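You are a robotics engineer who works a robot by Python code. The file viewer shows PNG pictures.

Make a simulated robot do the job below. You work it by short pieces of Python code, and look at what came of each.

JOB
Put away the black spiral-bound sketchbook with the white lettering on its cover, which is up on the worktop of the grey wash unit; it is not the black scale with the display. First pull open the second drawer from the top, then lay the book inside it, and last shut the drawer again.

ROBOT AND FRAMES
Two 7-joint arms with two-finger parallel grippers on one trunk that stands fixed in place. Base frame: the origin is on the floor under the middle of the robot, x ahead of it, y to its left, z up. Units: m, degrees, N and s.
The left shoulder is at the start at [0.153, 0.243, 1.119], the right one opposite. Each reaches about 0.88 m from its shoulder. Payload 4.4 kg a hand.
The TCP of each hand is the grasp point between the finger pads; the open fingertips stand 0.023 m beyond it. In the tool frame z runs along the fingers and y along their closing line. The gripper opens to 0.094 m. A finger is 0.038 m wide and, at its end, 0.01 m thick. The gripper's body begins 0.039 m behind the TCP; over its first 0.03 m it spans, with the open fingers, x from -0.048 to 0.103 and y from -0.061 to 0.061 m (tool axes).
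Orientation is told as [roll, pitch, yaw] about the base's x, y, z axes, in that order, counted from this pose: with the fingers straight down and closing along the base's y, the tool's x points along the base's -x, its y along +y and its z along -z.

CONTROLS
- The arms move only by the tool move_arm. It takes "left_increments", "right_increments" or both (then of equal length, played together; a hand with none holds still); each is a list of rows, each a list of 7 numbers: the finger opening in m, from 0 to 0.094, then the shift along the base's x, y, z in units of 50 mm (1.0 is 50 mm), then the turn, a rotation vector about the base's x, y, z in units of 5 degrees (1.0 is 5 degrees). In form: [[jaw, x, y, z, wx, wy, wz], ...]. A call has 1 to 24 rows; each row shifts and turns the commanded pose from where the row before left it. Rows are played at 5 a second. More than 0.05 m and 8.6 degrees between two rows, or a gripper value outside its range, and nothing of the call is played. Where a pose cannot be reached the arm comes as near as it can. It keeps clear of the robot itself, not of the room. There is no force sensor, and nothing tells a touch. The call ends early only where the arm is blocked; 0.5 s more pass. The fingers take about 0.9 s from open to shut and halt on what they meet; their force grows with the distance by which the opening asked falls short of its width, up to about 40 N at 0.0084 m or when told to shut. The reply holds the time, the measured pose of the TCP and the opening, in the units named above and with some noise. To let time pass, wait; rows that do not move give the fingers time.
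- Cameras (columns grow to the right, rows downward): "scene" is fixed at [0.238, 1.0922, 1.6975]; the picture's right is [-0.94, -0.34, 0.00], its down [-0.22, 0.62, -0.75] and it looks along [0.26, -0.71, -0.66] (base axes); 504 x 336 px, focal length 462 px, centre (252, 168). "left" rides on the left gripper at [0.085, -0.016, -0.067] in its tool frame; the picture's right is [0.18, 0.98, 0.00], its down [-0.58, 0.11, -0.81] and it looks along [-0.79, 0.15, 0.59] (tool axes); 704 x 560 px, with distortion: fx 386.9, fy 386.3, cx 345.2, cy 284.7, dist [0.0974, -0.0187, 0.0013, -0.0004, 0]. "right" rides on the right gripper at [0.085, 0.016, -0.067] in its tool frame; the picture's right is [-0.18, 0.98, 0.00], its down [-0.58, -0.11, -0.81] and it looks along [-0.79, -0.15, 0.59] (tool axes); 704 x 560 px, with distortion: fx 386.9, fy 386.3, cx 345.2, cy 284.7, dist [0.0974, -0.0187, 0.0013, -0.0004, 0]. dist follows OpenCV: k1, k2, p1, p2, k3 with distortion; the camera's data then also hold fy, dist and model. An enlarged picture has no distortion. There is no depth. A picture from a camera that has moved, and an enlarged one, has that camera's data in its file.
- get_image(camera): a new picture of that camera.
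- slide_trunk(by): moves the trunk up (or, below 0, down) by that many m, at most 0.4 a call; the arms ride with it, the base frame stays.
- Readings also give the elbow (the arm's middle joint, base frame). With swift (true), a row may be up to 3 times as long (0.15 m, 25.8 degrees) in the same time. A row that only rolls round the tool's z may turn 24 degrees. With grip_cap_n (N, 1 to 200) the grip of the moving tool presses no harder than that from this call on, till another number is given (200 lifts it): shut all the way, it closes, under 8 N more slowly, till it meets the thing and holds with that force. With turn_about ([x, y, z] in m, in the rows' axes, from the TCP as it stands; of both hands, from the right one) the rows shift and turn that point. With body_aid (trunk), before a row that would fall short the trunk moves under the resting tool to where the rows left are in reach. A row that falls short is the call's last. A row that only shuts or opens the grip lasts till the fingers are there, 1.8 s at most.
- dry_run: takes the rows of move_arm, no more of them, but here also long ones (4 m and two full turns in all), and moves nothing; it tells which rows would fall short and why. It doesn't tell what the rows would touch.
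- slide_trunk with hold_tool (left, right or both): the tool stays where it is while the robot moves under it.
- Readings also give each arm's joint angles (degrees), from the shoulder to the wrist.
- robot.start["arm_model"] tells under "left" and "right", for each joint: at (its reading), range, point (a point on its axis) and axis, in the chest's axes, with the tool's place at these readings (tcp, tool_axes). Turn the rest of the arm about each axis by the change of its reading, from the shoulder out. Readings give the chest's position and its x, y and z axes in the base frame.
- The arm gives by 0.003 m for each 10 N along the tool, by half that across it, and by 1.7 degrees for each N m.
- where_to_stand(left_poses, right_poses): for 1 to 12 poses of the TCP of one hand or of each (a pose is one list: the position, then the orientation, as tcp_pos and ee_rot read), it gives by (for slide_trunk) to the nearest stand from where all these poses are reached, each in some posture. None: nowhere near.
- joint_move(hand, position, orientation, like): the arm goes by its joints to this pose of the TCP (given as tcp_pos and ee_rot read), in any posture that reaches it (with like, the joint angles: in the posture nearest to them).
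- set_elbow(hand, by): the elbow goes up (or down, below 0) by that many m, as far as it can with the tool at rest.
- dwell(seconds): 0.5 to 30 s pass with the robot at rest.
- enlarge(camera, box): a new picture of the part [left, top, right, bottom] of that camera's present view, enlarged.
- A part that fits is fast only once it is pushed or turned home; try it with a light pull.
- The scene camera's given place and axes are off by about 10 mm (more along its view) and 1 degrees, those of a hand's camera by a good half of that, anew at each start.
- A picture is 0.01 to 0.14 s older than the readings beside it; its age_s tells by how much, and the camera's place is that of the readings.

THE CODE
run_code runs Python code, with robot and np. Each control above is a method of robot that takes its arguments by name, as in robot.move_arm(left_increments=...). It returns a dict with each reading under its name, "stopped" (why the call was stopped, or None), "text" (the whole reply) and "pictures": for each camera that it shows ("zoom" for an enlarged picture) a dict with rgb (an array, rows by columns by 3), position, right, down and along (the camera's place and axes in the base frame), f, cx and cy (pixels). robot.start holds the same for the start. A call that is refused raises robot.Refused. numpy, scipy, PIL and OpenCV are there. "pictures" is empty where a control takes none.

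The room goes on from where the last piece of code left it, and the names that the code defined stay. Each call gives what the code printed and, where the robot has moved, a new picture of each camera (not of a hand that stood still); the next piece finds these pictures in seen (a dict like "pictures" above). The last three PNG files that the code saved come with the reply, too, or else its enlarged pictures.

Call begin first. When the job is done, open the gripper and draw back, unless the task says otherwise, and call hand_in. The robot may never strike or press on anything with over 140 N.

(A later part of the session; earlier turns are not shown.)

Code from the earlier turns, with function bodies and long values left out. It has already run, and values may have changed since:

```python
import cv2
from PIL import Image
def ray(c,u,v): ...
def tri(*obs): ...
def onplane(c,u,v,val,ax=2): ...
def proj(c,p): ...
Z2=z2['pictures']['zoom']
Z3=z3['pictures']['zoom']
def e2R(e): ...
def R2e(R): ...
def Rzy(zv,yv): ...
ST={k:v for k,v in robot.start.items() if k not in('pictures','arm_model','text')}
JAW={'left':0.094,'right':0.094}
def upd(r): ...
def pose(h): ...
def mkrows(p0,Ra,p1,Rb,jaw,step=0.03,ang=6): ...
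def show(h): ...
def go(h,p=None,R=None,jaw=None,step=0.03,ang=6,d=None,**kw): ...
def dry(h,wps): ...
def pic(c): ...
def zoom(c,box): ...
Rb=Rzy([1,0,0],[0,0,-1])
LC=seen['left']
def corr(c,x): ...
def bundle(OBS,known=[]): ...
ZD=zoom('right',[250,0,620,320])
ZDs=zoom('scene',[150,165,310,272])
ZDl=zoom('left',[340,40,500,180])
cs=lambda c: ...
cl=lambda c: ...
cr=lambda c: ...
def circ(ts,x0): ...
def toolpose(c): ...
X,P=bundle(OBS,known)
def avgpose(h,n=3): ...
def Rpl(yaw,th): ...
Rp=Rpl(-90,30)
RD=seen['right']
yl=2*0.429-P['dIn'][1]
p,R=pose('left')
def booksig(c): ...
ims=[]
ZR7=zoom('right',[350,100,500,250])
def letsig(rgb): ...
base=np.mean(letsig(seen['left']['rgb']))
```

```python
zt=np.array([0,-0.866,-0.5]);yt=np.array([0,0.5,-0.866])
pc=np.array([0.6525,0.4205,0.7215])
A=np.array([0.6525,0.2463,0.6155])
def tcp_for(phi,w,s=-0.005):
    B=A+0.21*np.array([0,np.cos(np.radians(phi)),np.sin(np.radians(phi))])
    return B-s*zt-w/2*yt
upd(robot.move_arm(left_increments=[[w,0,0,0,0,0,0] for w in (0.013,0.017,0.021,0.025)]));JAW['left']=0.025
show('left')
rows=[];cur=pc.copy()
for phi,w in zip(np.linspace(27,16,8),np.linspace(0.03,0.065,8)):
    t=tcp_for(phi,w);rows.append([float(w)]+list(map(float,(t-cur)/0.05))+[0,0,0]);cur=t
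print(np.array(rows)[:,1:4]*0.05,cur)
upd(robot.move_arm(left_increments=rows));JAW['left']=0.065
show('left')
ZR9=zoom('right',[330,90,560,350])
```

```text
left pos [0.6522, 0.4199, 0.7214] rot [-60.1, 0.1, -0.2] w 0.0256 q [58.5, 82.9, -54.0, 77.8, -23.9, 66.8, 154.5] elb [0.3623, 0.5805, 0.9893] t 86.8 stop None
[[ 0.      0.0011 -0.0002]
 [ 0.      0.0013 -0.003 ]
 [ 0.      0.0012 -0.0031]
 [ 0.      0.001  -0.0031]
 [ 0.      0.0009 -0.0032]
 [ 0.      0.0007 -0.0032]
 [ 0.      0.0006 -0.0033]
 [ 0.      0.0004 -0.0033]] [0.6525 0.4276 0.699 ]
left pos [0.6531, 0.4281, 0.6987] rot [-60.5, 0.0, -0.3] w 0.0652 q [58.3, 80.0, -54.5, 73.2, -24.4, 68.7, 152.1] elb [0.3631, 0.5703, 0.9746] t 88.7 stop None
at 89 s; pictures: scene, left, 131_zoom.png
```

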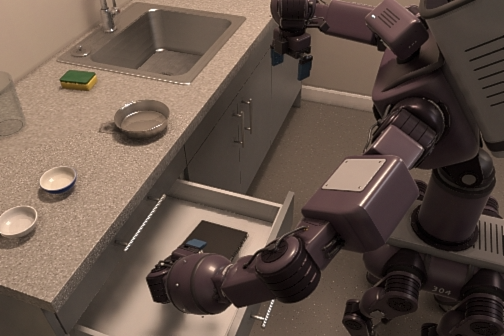

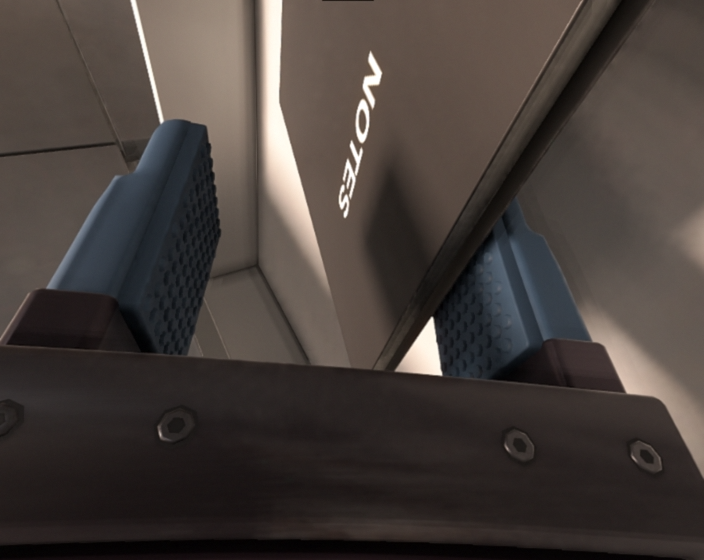

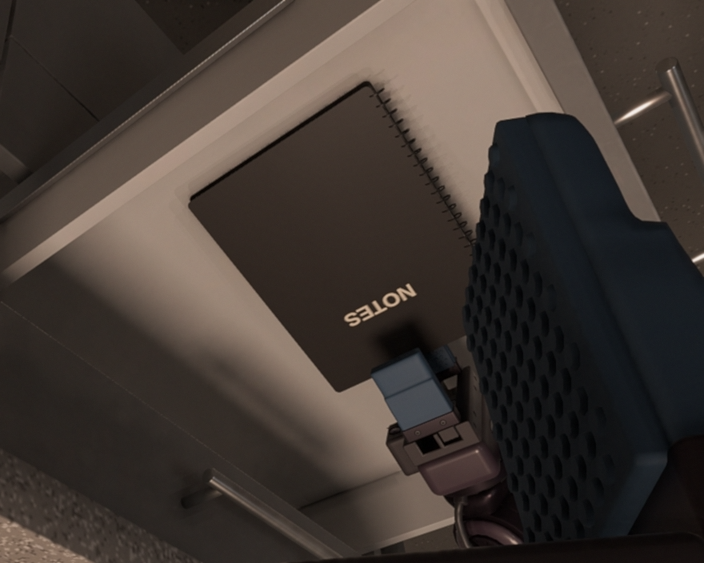

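```python
rows=[]
for phi,w in zip(np.linspace(14.4,8,5),np.linspace(0.069,0.085,5)):
    t=tcp_for(phi,w);rows.append([float(w)]+list(map(float,(t-cur)/0.05))+[0,0,0]);cur=t
upd(robot.move_arm(left_increments=rows));JAW['left']=0.085
show('left');print(cur)
LK=pic('left');Image.fromarray(LK['rgb']).save('lk.png')
go('left',d=[0,0.018,0],step=0.002)
```

```text
left pos [0.6543, 0.4291, 0.6774] rot [-60.0, 0.2, -0.3] w 0.0852 q [58.5, 77.5, -55.2, 70.0, -25.4, 69.2, 150.9] elb [0.3719, 0.5667, 0.9574] t 90.2 stop None
[0.6525 0.4287 0.679 ]
left pos [0.6538, 0.4465, 0.6777] rot [-60.0, 0.1, -0.3] w 0.0852 q [58.4, 77.3, -55.1, 66.8, -25.1, 71.9, 149.5] elb [0.369, 0.5663, 0.9584] t 92.5 stop None
at 93 s; pictures: scene, left, lk.png
```

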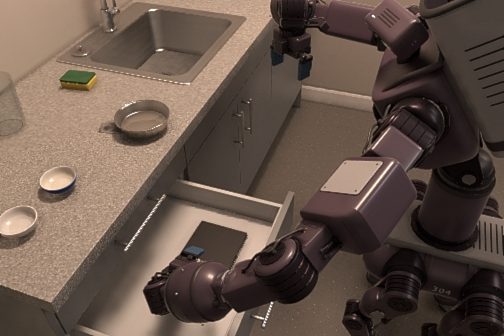

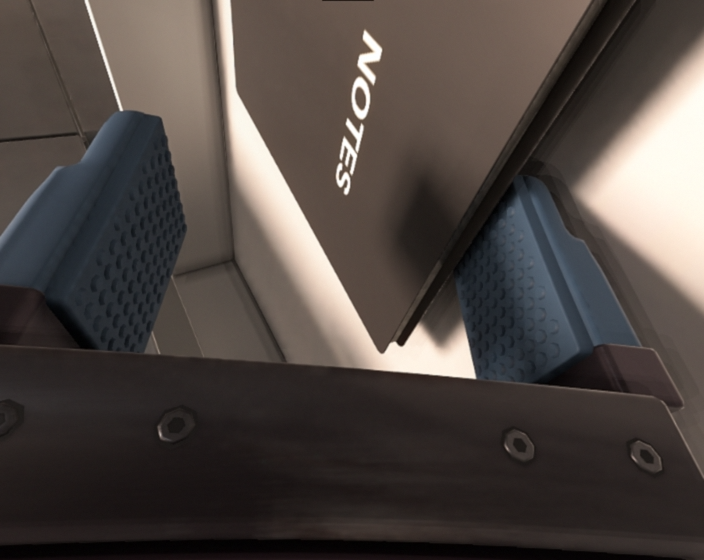

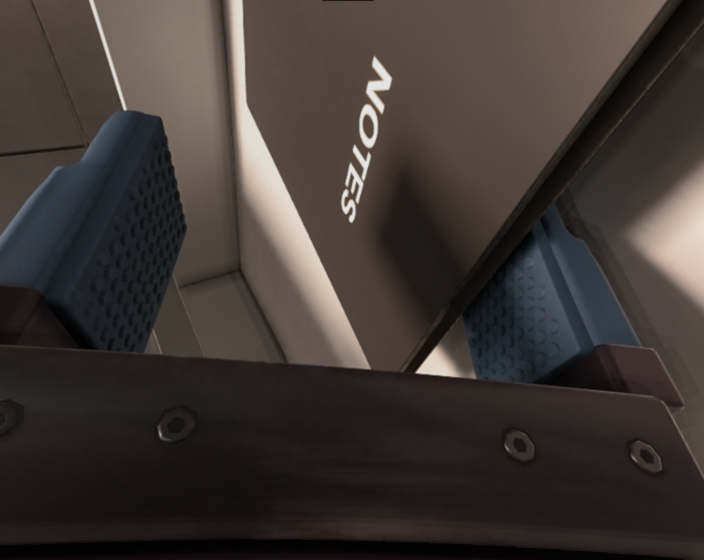

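```python
go('left',d=[0,0.02,0],step=0.002)
ZR10=zoom('right',[330,90,560,350])
```

```text
left pos [0.6539, 0.4648, 0.6797] rot [-60.0, 0.2, -0.3] w 0.0851 q [58.5, 77.2, -55.0, 63.4, -24.9, 74.9, 148.3] elb [0.3711, 0.5663, 0.9578] t 95.0 stop None
at 95 s; pictures: scene, left, 138_zoom.png
```

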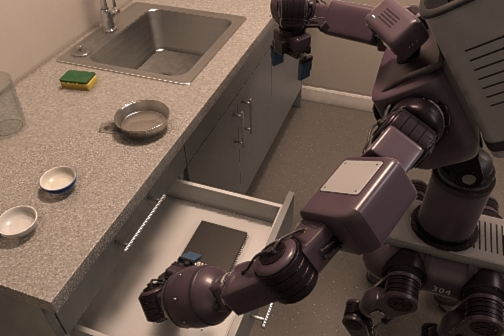

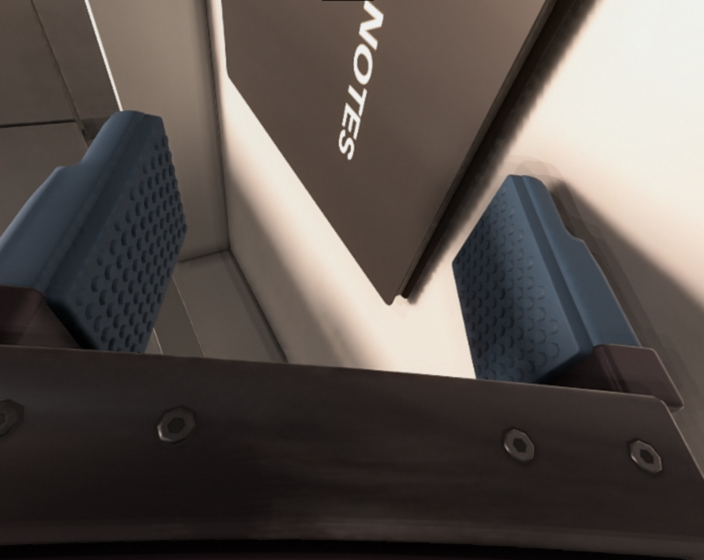

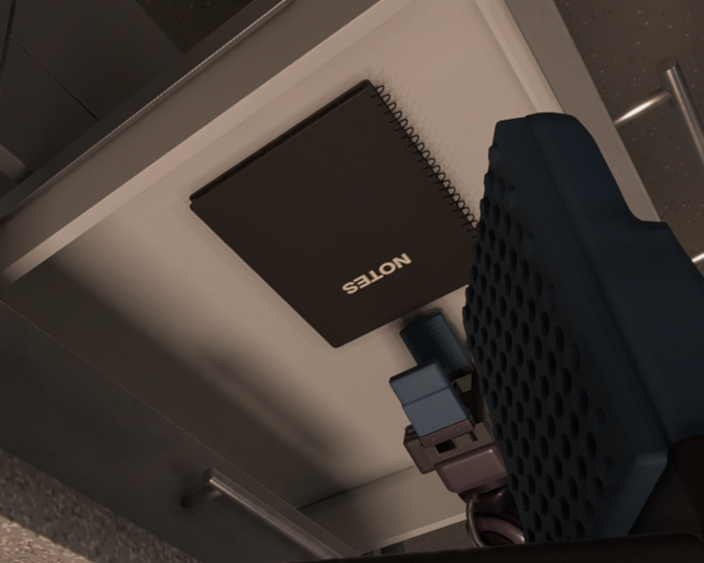

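```python
go('left',[0.645,0.468,0.88],Rp,step=0.02)
r=upd(robot.slide_trunk(by=0.12));show('left');print(ST['chest position'])
wps=[([0.58,0.44,0.98],Rpl(-45,10)),([0.50,0.425,0.94],Rb),([0.368,0.425,0.83],Rb)]
r=dry('left',wps)
if 'every row' in r['text']:
    go('left',*wps[0],jaw=0.05)
    go('left',*wps[1])
```

```text
left pos [0.6459, 0.4693, 0.8775] rot [-60.1, 0.0, 0.1] w 0.0851 q [59.3, 99.7, -48.4, 84.6, -16.0, 75.1, 160.1] elb [0.3283, 0.5996, 1.0983] t 97.7 stop None
left pos [0.6468, 0.4697, 0.9962] rot [-60.4, 0.0, 0.0] w 0.0851 q [57.8, 76.4, -55.1, 62.2, -28.7, 85.4, 167.3] elb [0.3117, 0.5658, 1.1528] t 99.7 stop None
[0.0861, -0.0004, 1.1957]
every row is in reach
left pos [0.5767, 0.4406, 0.9817] rot [-79.5, -0.3, 45.4] w 0.0497 q [12.8, 89.4, -27.8, 102.2, 20.1, 29.8, 143.6] elb [0.1592, 0.6177, 1.1684] t 102.0 stop None
left pos [0.5022, 0.4255, 0.9409] rot [-89.9, 0.1, 90.1] w 0.0497 q [-10.5, 29.7, 12.2, 124.4, 13.9, -14.4, 109.5] elb [-0.0042, 0.4366, 0.8893] t 104.2 stop None
at 104 s; pictures: scene, right, left
```

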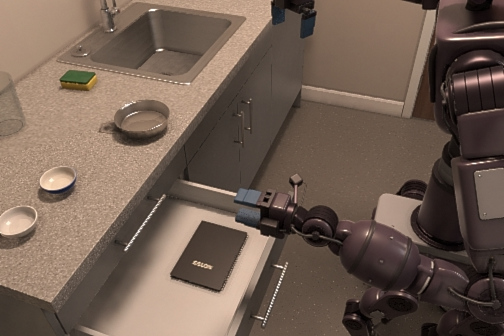

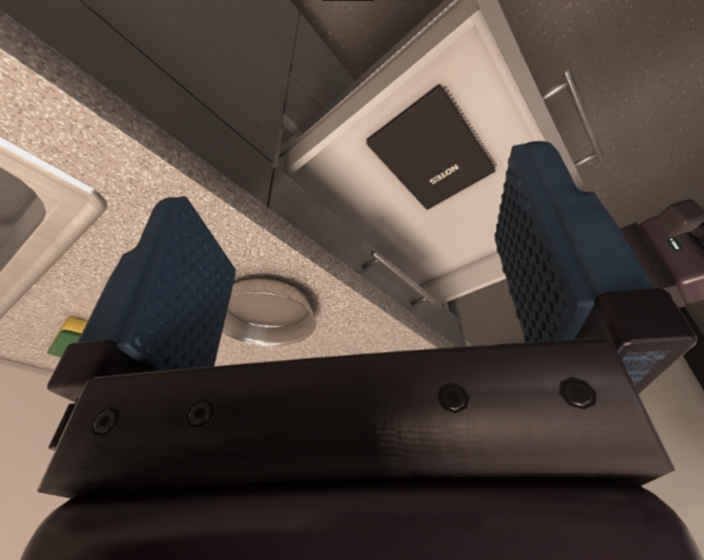

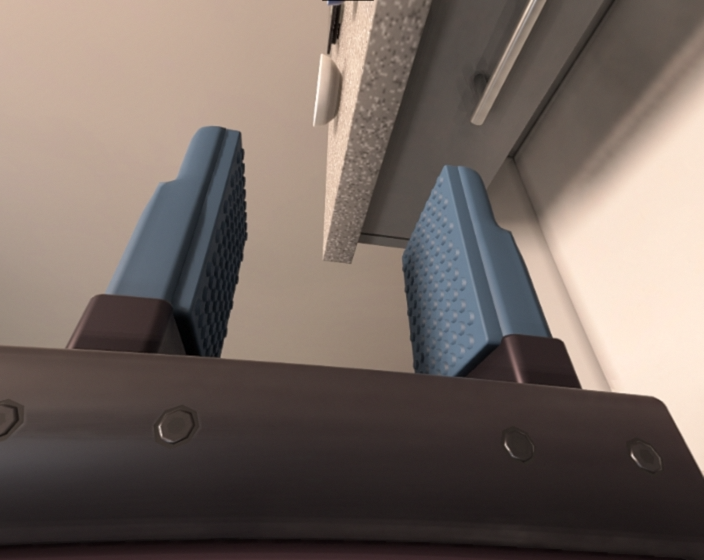

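```python
go('left',[0.365,0.425,0.825],Rb,step=0.02)
r=upd(robot.slide_trunk(by=-0.17));show('left');print(ST['chest position'])
go('left',[0.385,0.425,0.652],Rb,step=0.01)
```

```text
left pos [0.3646, 0.422, 0.8245] rot [-90.5, 0.1, 89.9] w 0.0497 q [-30.1, 23.2, 7.0, 117.2, 9.1, 13.7, 107.1] elb [-0.1258, 0.3849, 0.9295] t 106.5 stop None
left pos [0.3664, 0.4226, 0.6563] rot [-90.3, 0.1, 89.8] w 0.0497 q [-21.1, 27.4, 8.7, 121.8, 32.5, 32.9, 87.1] elb [-0.0725, 0.4183, 0.8655] t 109.2 stop None
[0.2119, 0.0001, 1.0265]
left pos [0.3847, 0.425, 0.6506] rot [-90.3, 0.1, 89.8] w 0.0497 q [-18.1, 27.6, 9.3, 121.1, 33.3, 30.3, 86.6] elb [-0.0625, 0.4213, 0.8442] t 110.0 stop None
at 110 s; pictures: scene, right, left
```

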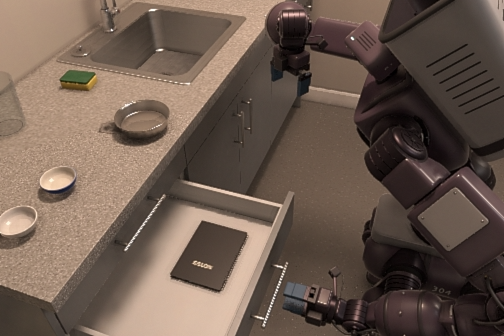

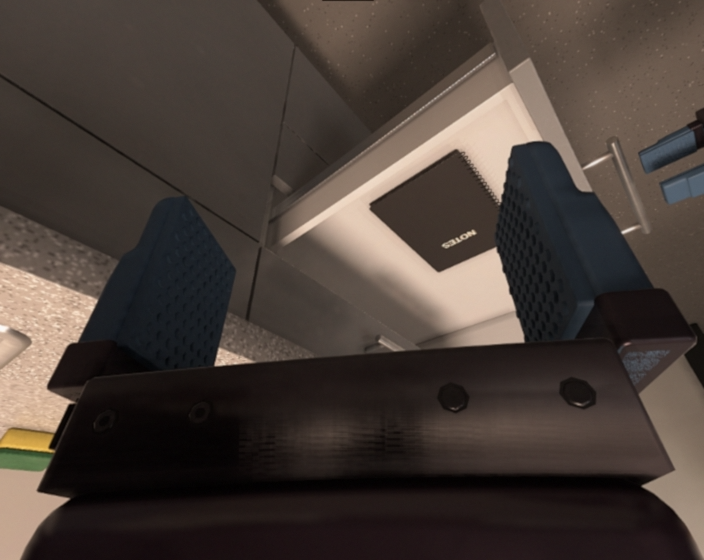

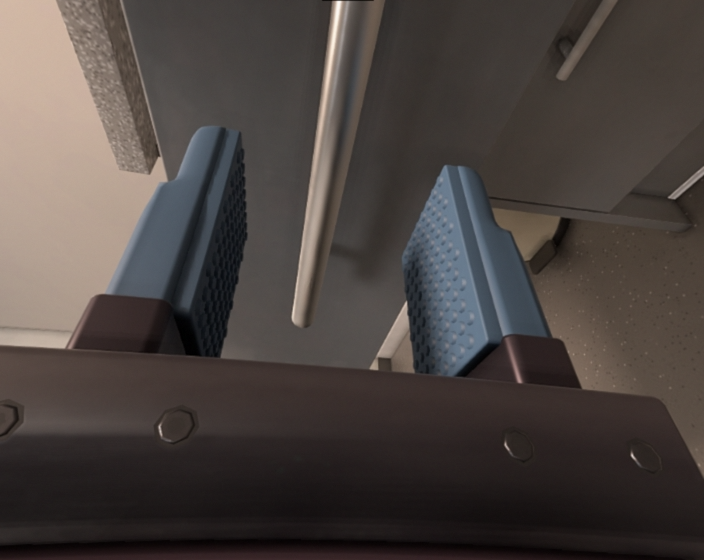

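```python
go('left',[0.426,0.4248,0.652],Rb,step=0.01)
go('left',jaw=0.0)
pa=avgpose('left',2);print(pa)
for i in range(4):
    r=go('left',d=[0.084,0,0],step=0.008)
    p1,_=pose('left')
    if r['stopped'] or abs(p1[0]-pa[0]-0.084*(i+1))>0.004: print('lag');break
print(avgpose('left',2))
```

```text
left pos [0.4245, 0.4254, 0.6526] rot [-89.7, -0.2, 90.2] w 0.0497 q [-12.8, 27.1, 11.3, 121.7, 35.2, 23.4, 84.8] elb [-0.042, 0.4223, 0.8159] t 111.8 stop None
left pos [0.4246, 0.4251, 0.6522] rot [-89.7, 0.1, 90.2] w 0.0117 q [-12.8, 27.1, 11.3, 121.6, 35.2, 23.5, 84.9] elb [-0.042, 0.4223, 0.8159] t 112.7 stop None
[0.4246 0.4251 0.6522]
left pos [0.5067, 0.4258, 0.653] rot [-89.8, 0.0, 90.2] w 0.0117 q [-0.3, 26.5, 14.0, 119.1, 37.5, 12.6, 82.1] elb [0.0139, 0.4221, 0.7557] t 116.3 stop None
left pos [0.5906, 0.4257, 0.6527] rot [-89.7, 0.0, 90.1] w 0.0117 q [12.5, 26.2, 15.8, 113.9, 38.1, 4.1, 80.0] elb [0.0865, 0.4148, 0.7059] t 118.8 stop None
left pos [0.6727, 0.4257, 0.6515] rot [-89.7, 0.0, 90.1] w 0.0117 q [24.8, 27.1, 16.1, 105.9, 38.0, -0.9, 78.6] elb [0.1644, 0.4079, 0.6768] t 121.5 stop None
left pos [0.7574, 0.4239, 0.653] rot [-89.8, 0.0, 90.1] w 0.0117 q [37.0, 29.6, 14.4, 94.8, 38.2, -2.4, 77.8] elb [0.2487, 0.4083, 0.6704] t 124.1 stop None
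[0.7573 0.4239 0.653 ]
at 125 s; pictures: scene, left
```

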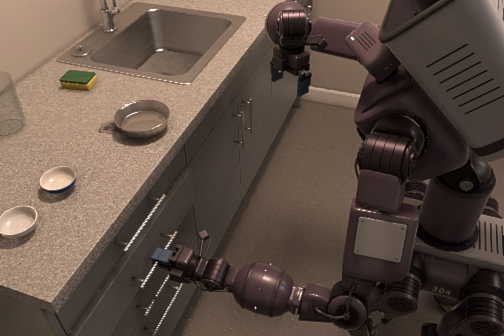

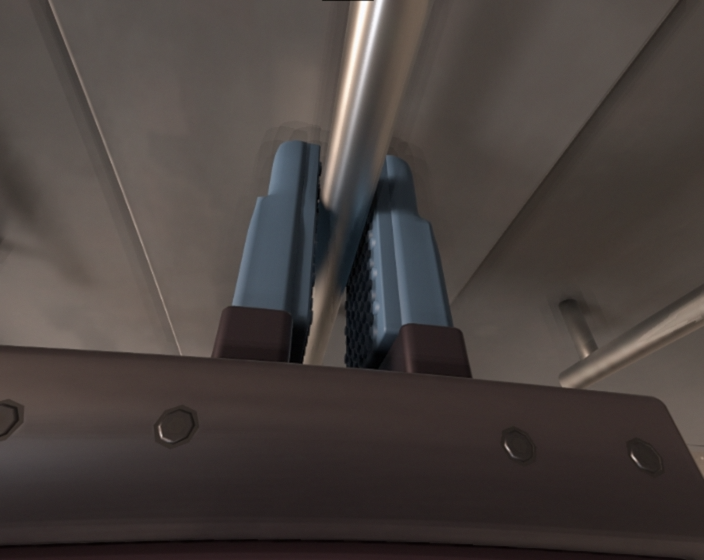

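```python
go('left',d=[0.016,0,0],step=0.003);print(avgpose('left',2))
for i in range(2):
    go('left',d=[0.0025,0,0]);print(avgpose('left',3))
```

```text
left pos [0.7744, 0.4255, 0.6519] rot [-89.6, 0.1, 90.2] w 0.0117 q [39.4, 30.1, 13.9, 92.4, 38.3, -2.4, 77.6] elb [0.2671, 0.4106, 0.6699] t 126.5 stop None
[0.7744 0.4255 0.6519]
left pos [0.7744, 0.4255, 0.6519] rot [-89.8, 0.0, 90.1] w 0.0117 q [39.4, 30.3, 13.7, 92.2, 38.4, -2.1, 77.7] elb [0.2634, 0.4099, 0.6689] t 127.9 stop None
[0.7745 0.4255 0.6519]
left pos [0.7745, 0.4255, 0.6519] rot [-89.8, 0.0, 90.1] w 0.0117 q [39.5, 30.2, 13.8, 92.1, 38.4, -2.2, 77.6] elb [0.2678, 0.4116, 0.6685] t 129.9 stop None
[0.7746 0.4255 0.6519]
at 131 s; pictures: scene, left
```

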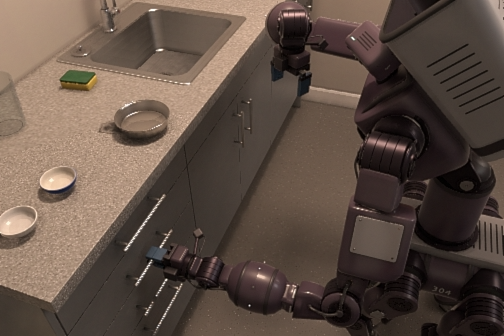

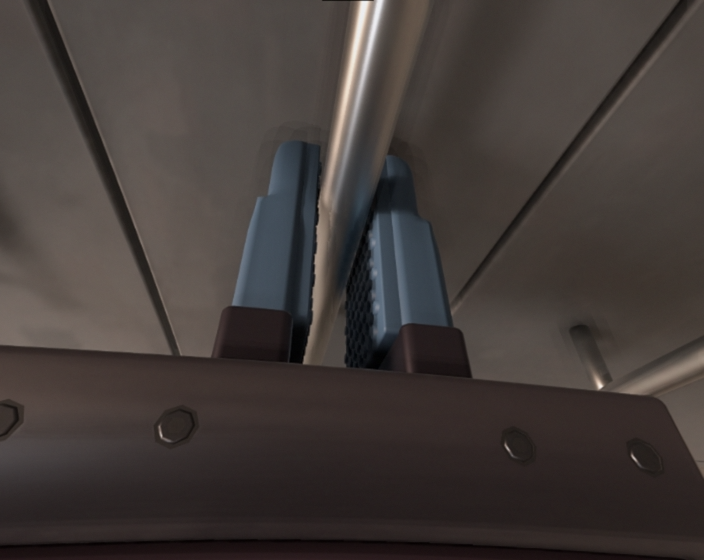

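```python
go('left',d=[-0.003,0,0])
go('left',jaw=0.06)
go('left',d=[-0.1,0,0],step=0.012)
LM=pic('left')
go('left',d=[-0.12,0.02,0.05],jaw=0.094,step=0.025)
r=upd(robot.slide_trunk(by=0.12))
upd(robot.dwell(seconds=2))
ZE=zoom('scene',[30,150,282,336])
Image.fromarray(np.hstack([Z2['rgb'],ZE['rgb']])).save('cmp.png')
ZE3=zoom('scene',[0,0,252,168])
Image.fromarray(np.hstack([Z3['rgb'],ZE3['rgb']])).save('cmp2.png')
Image.fromarray(np.hstack([LC['rgb'],LM['rgb']])).save('cmp3.png')
```

```text
left pos [0.7747, 0.4255, 0.6519] rot [-89.8, 0.0, 90.1] w 0.0117 q [39.5, 30.1, 13.8, 92.2, 38.4, -2.3, 77.6] elb [0.2643, 0.4065, 0.6683] t 131.8 stop None
left pos [0.7771, 0.4252, 0.6532] rot [-89.8, 0.0, 90.1] w 0.0602 q [39.9, 30.2, 13.7, 91.8, 38.4, -2.2, 77.6] elb [0.2687, 0.4074, 0.6691] t 133.0 stop None
left pos [0.6782, 0.4267, 0.6515] rot [-89.8, 0.0, 90.1] w 0.0602 q [25.4, 27.2, 16.0, 105.4, 39.3, -1.0, 77.3] elb [0.1688, 0.4089, 0.6747] t 135.2 stop None
left pos [0.5568, 0.446, 0.702] rot [-89.8, 0.1, 90.1] w 0.0941 q [5.6, 27.7, 21.2, 122.3, 43.4, 0.8, 80.0] elb [0.0485, 0.4288, 0.7362] t 136.9 stop None
at 141 s; pictures: scene, right, left, cmp.png, cmp2.png, cmp3.png
```

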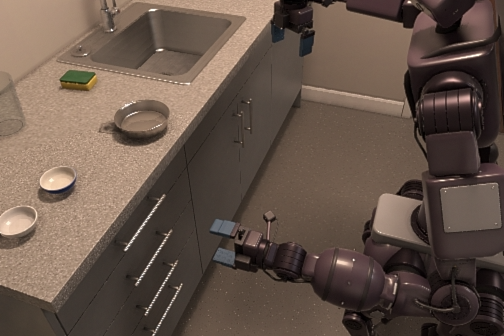

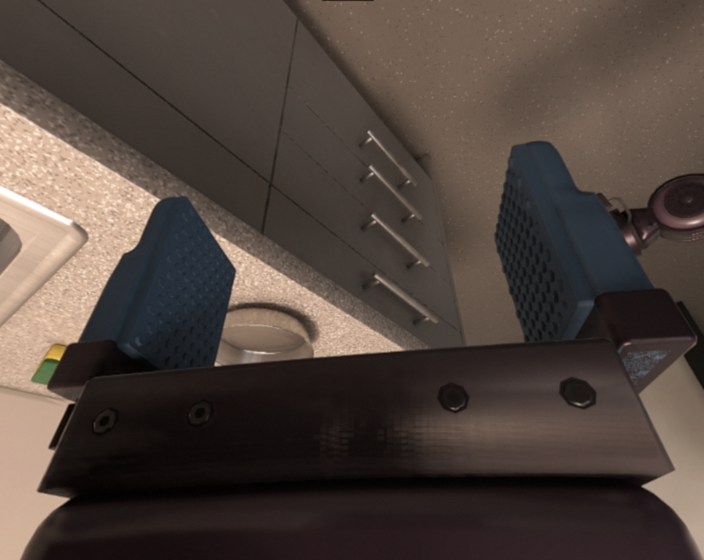

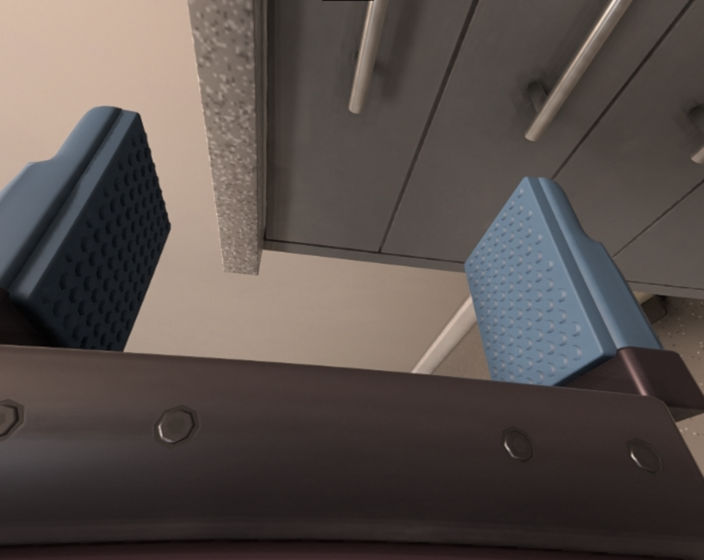

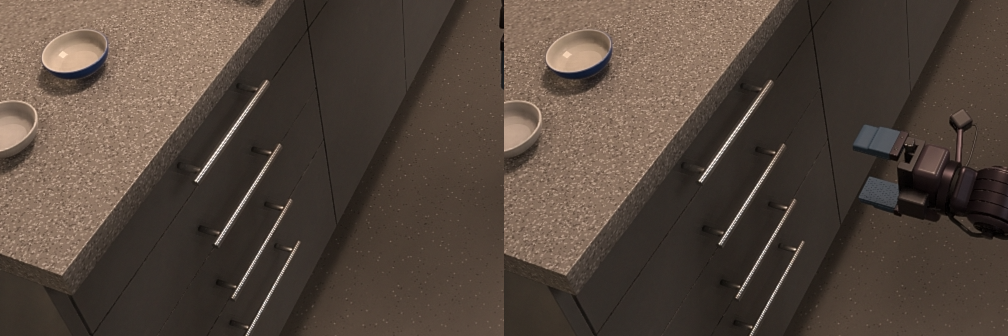

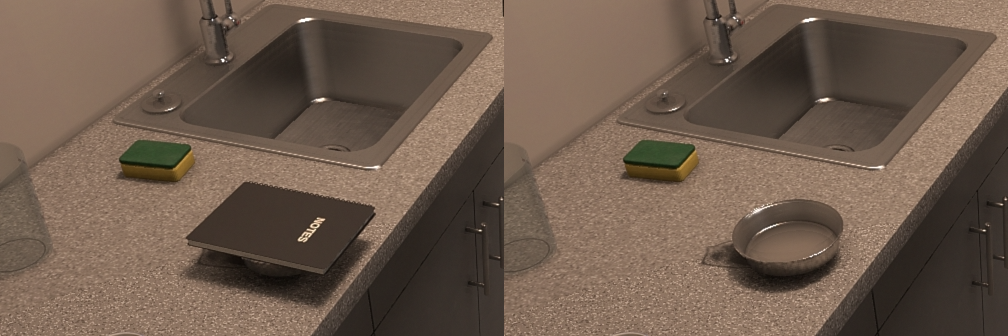

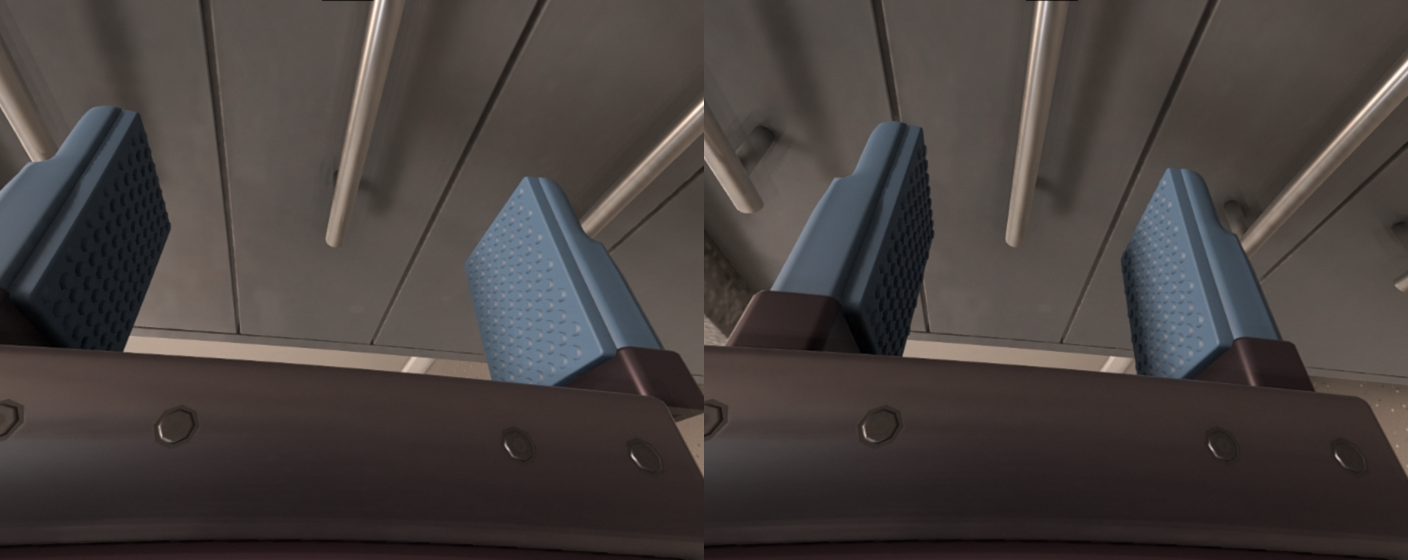

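Request:
hand_in()

```text
Handed in.
```

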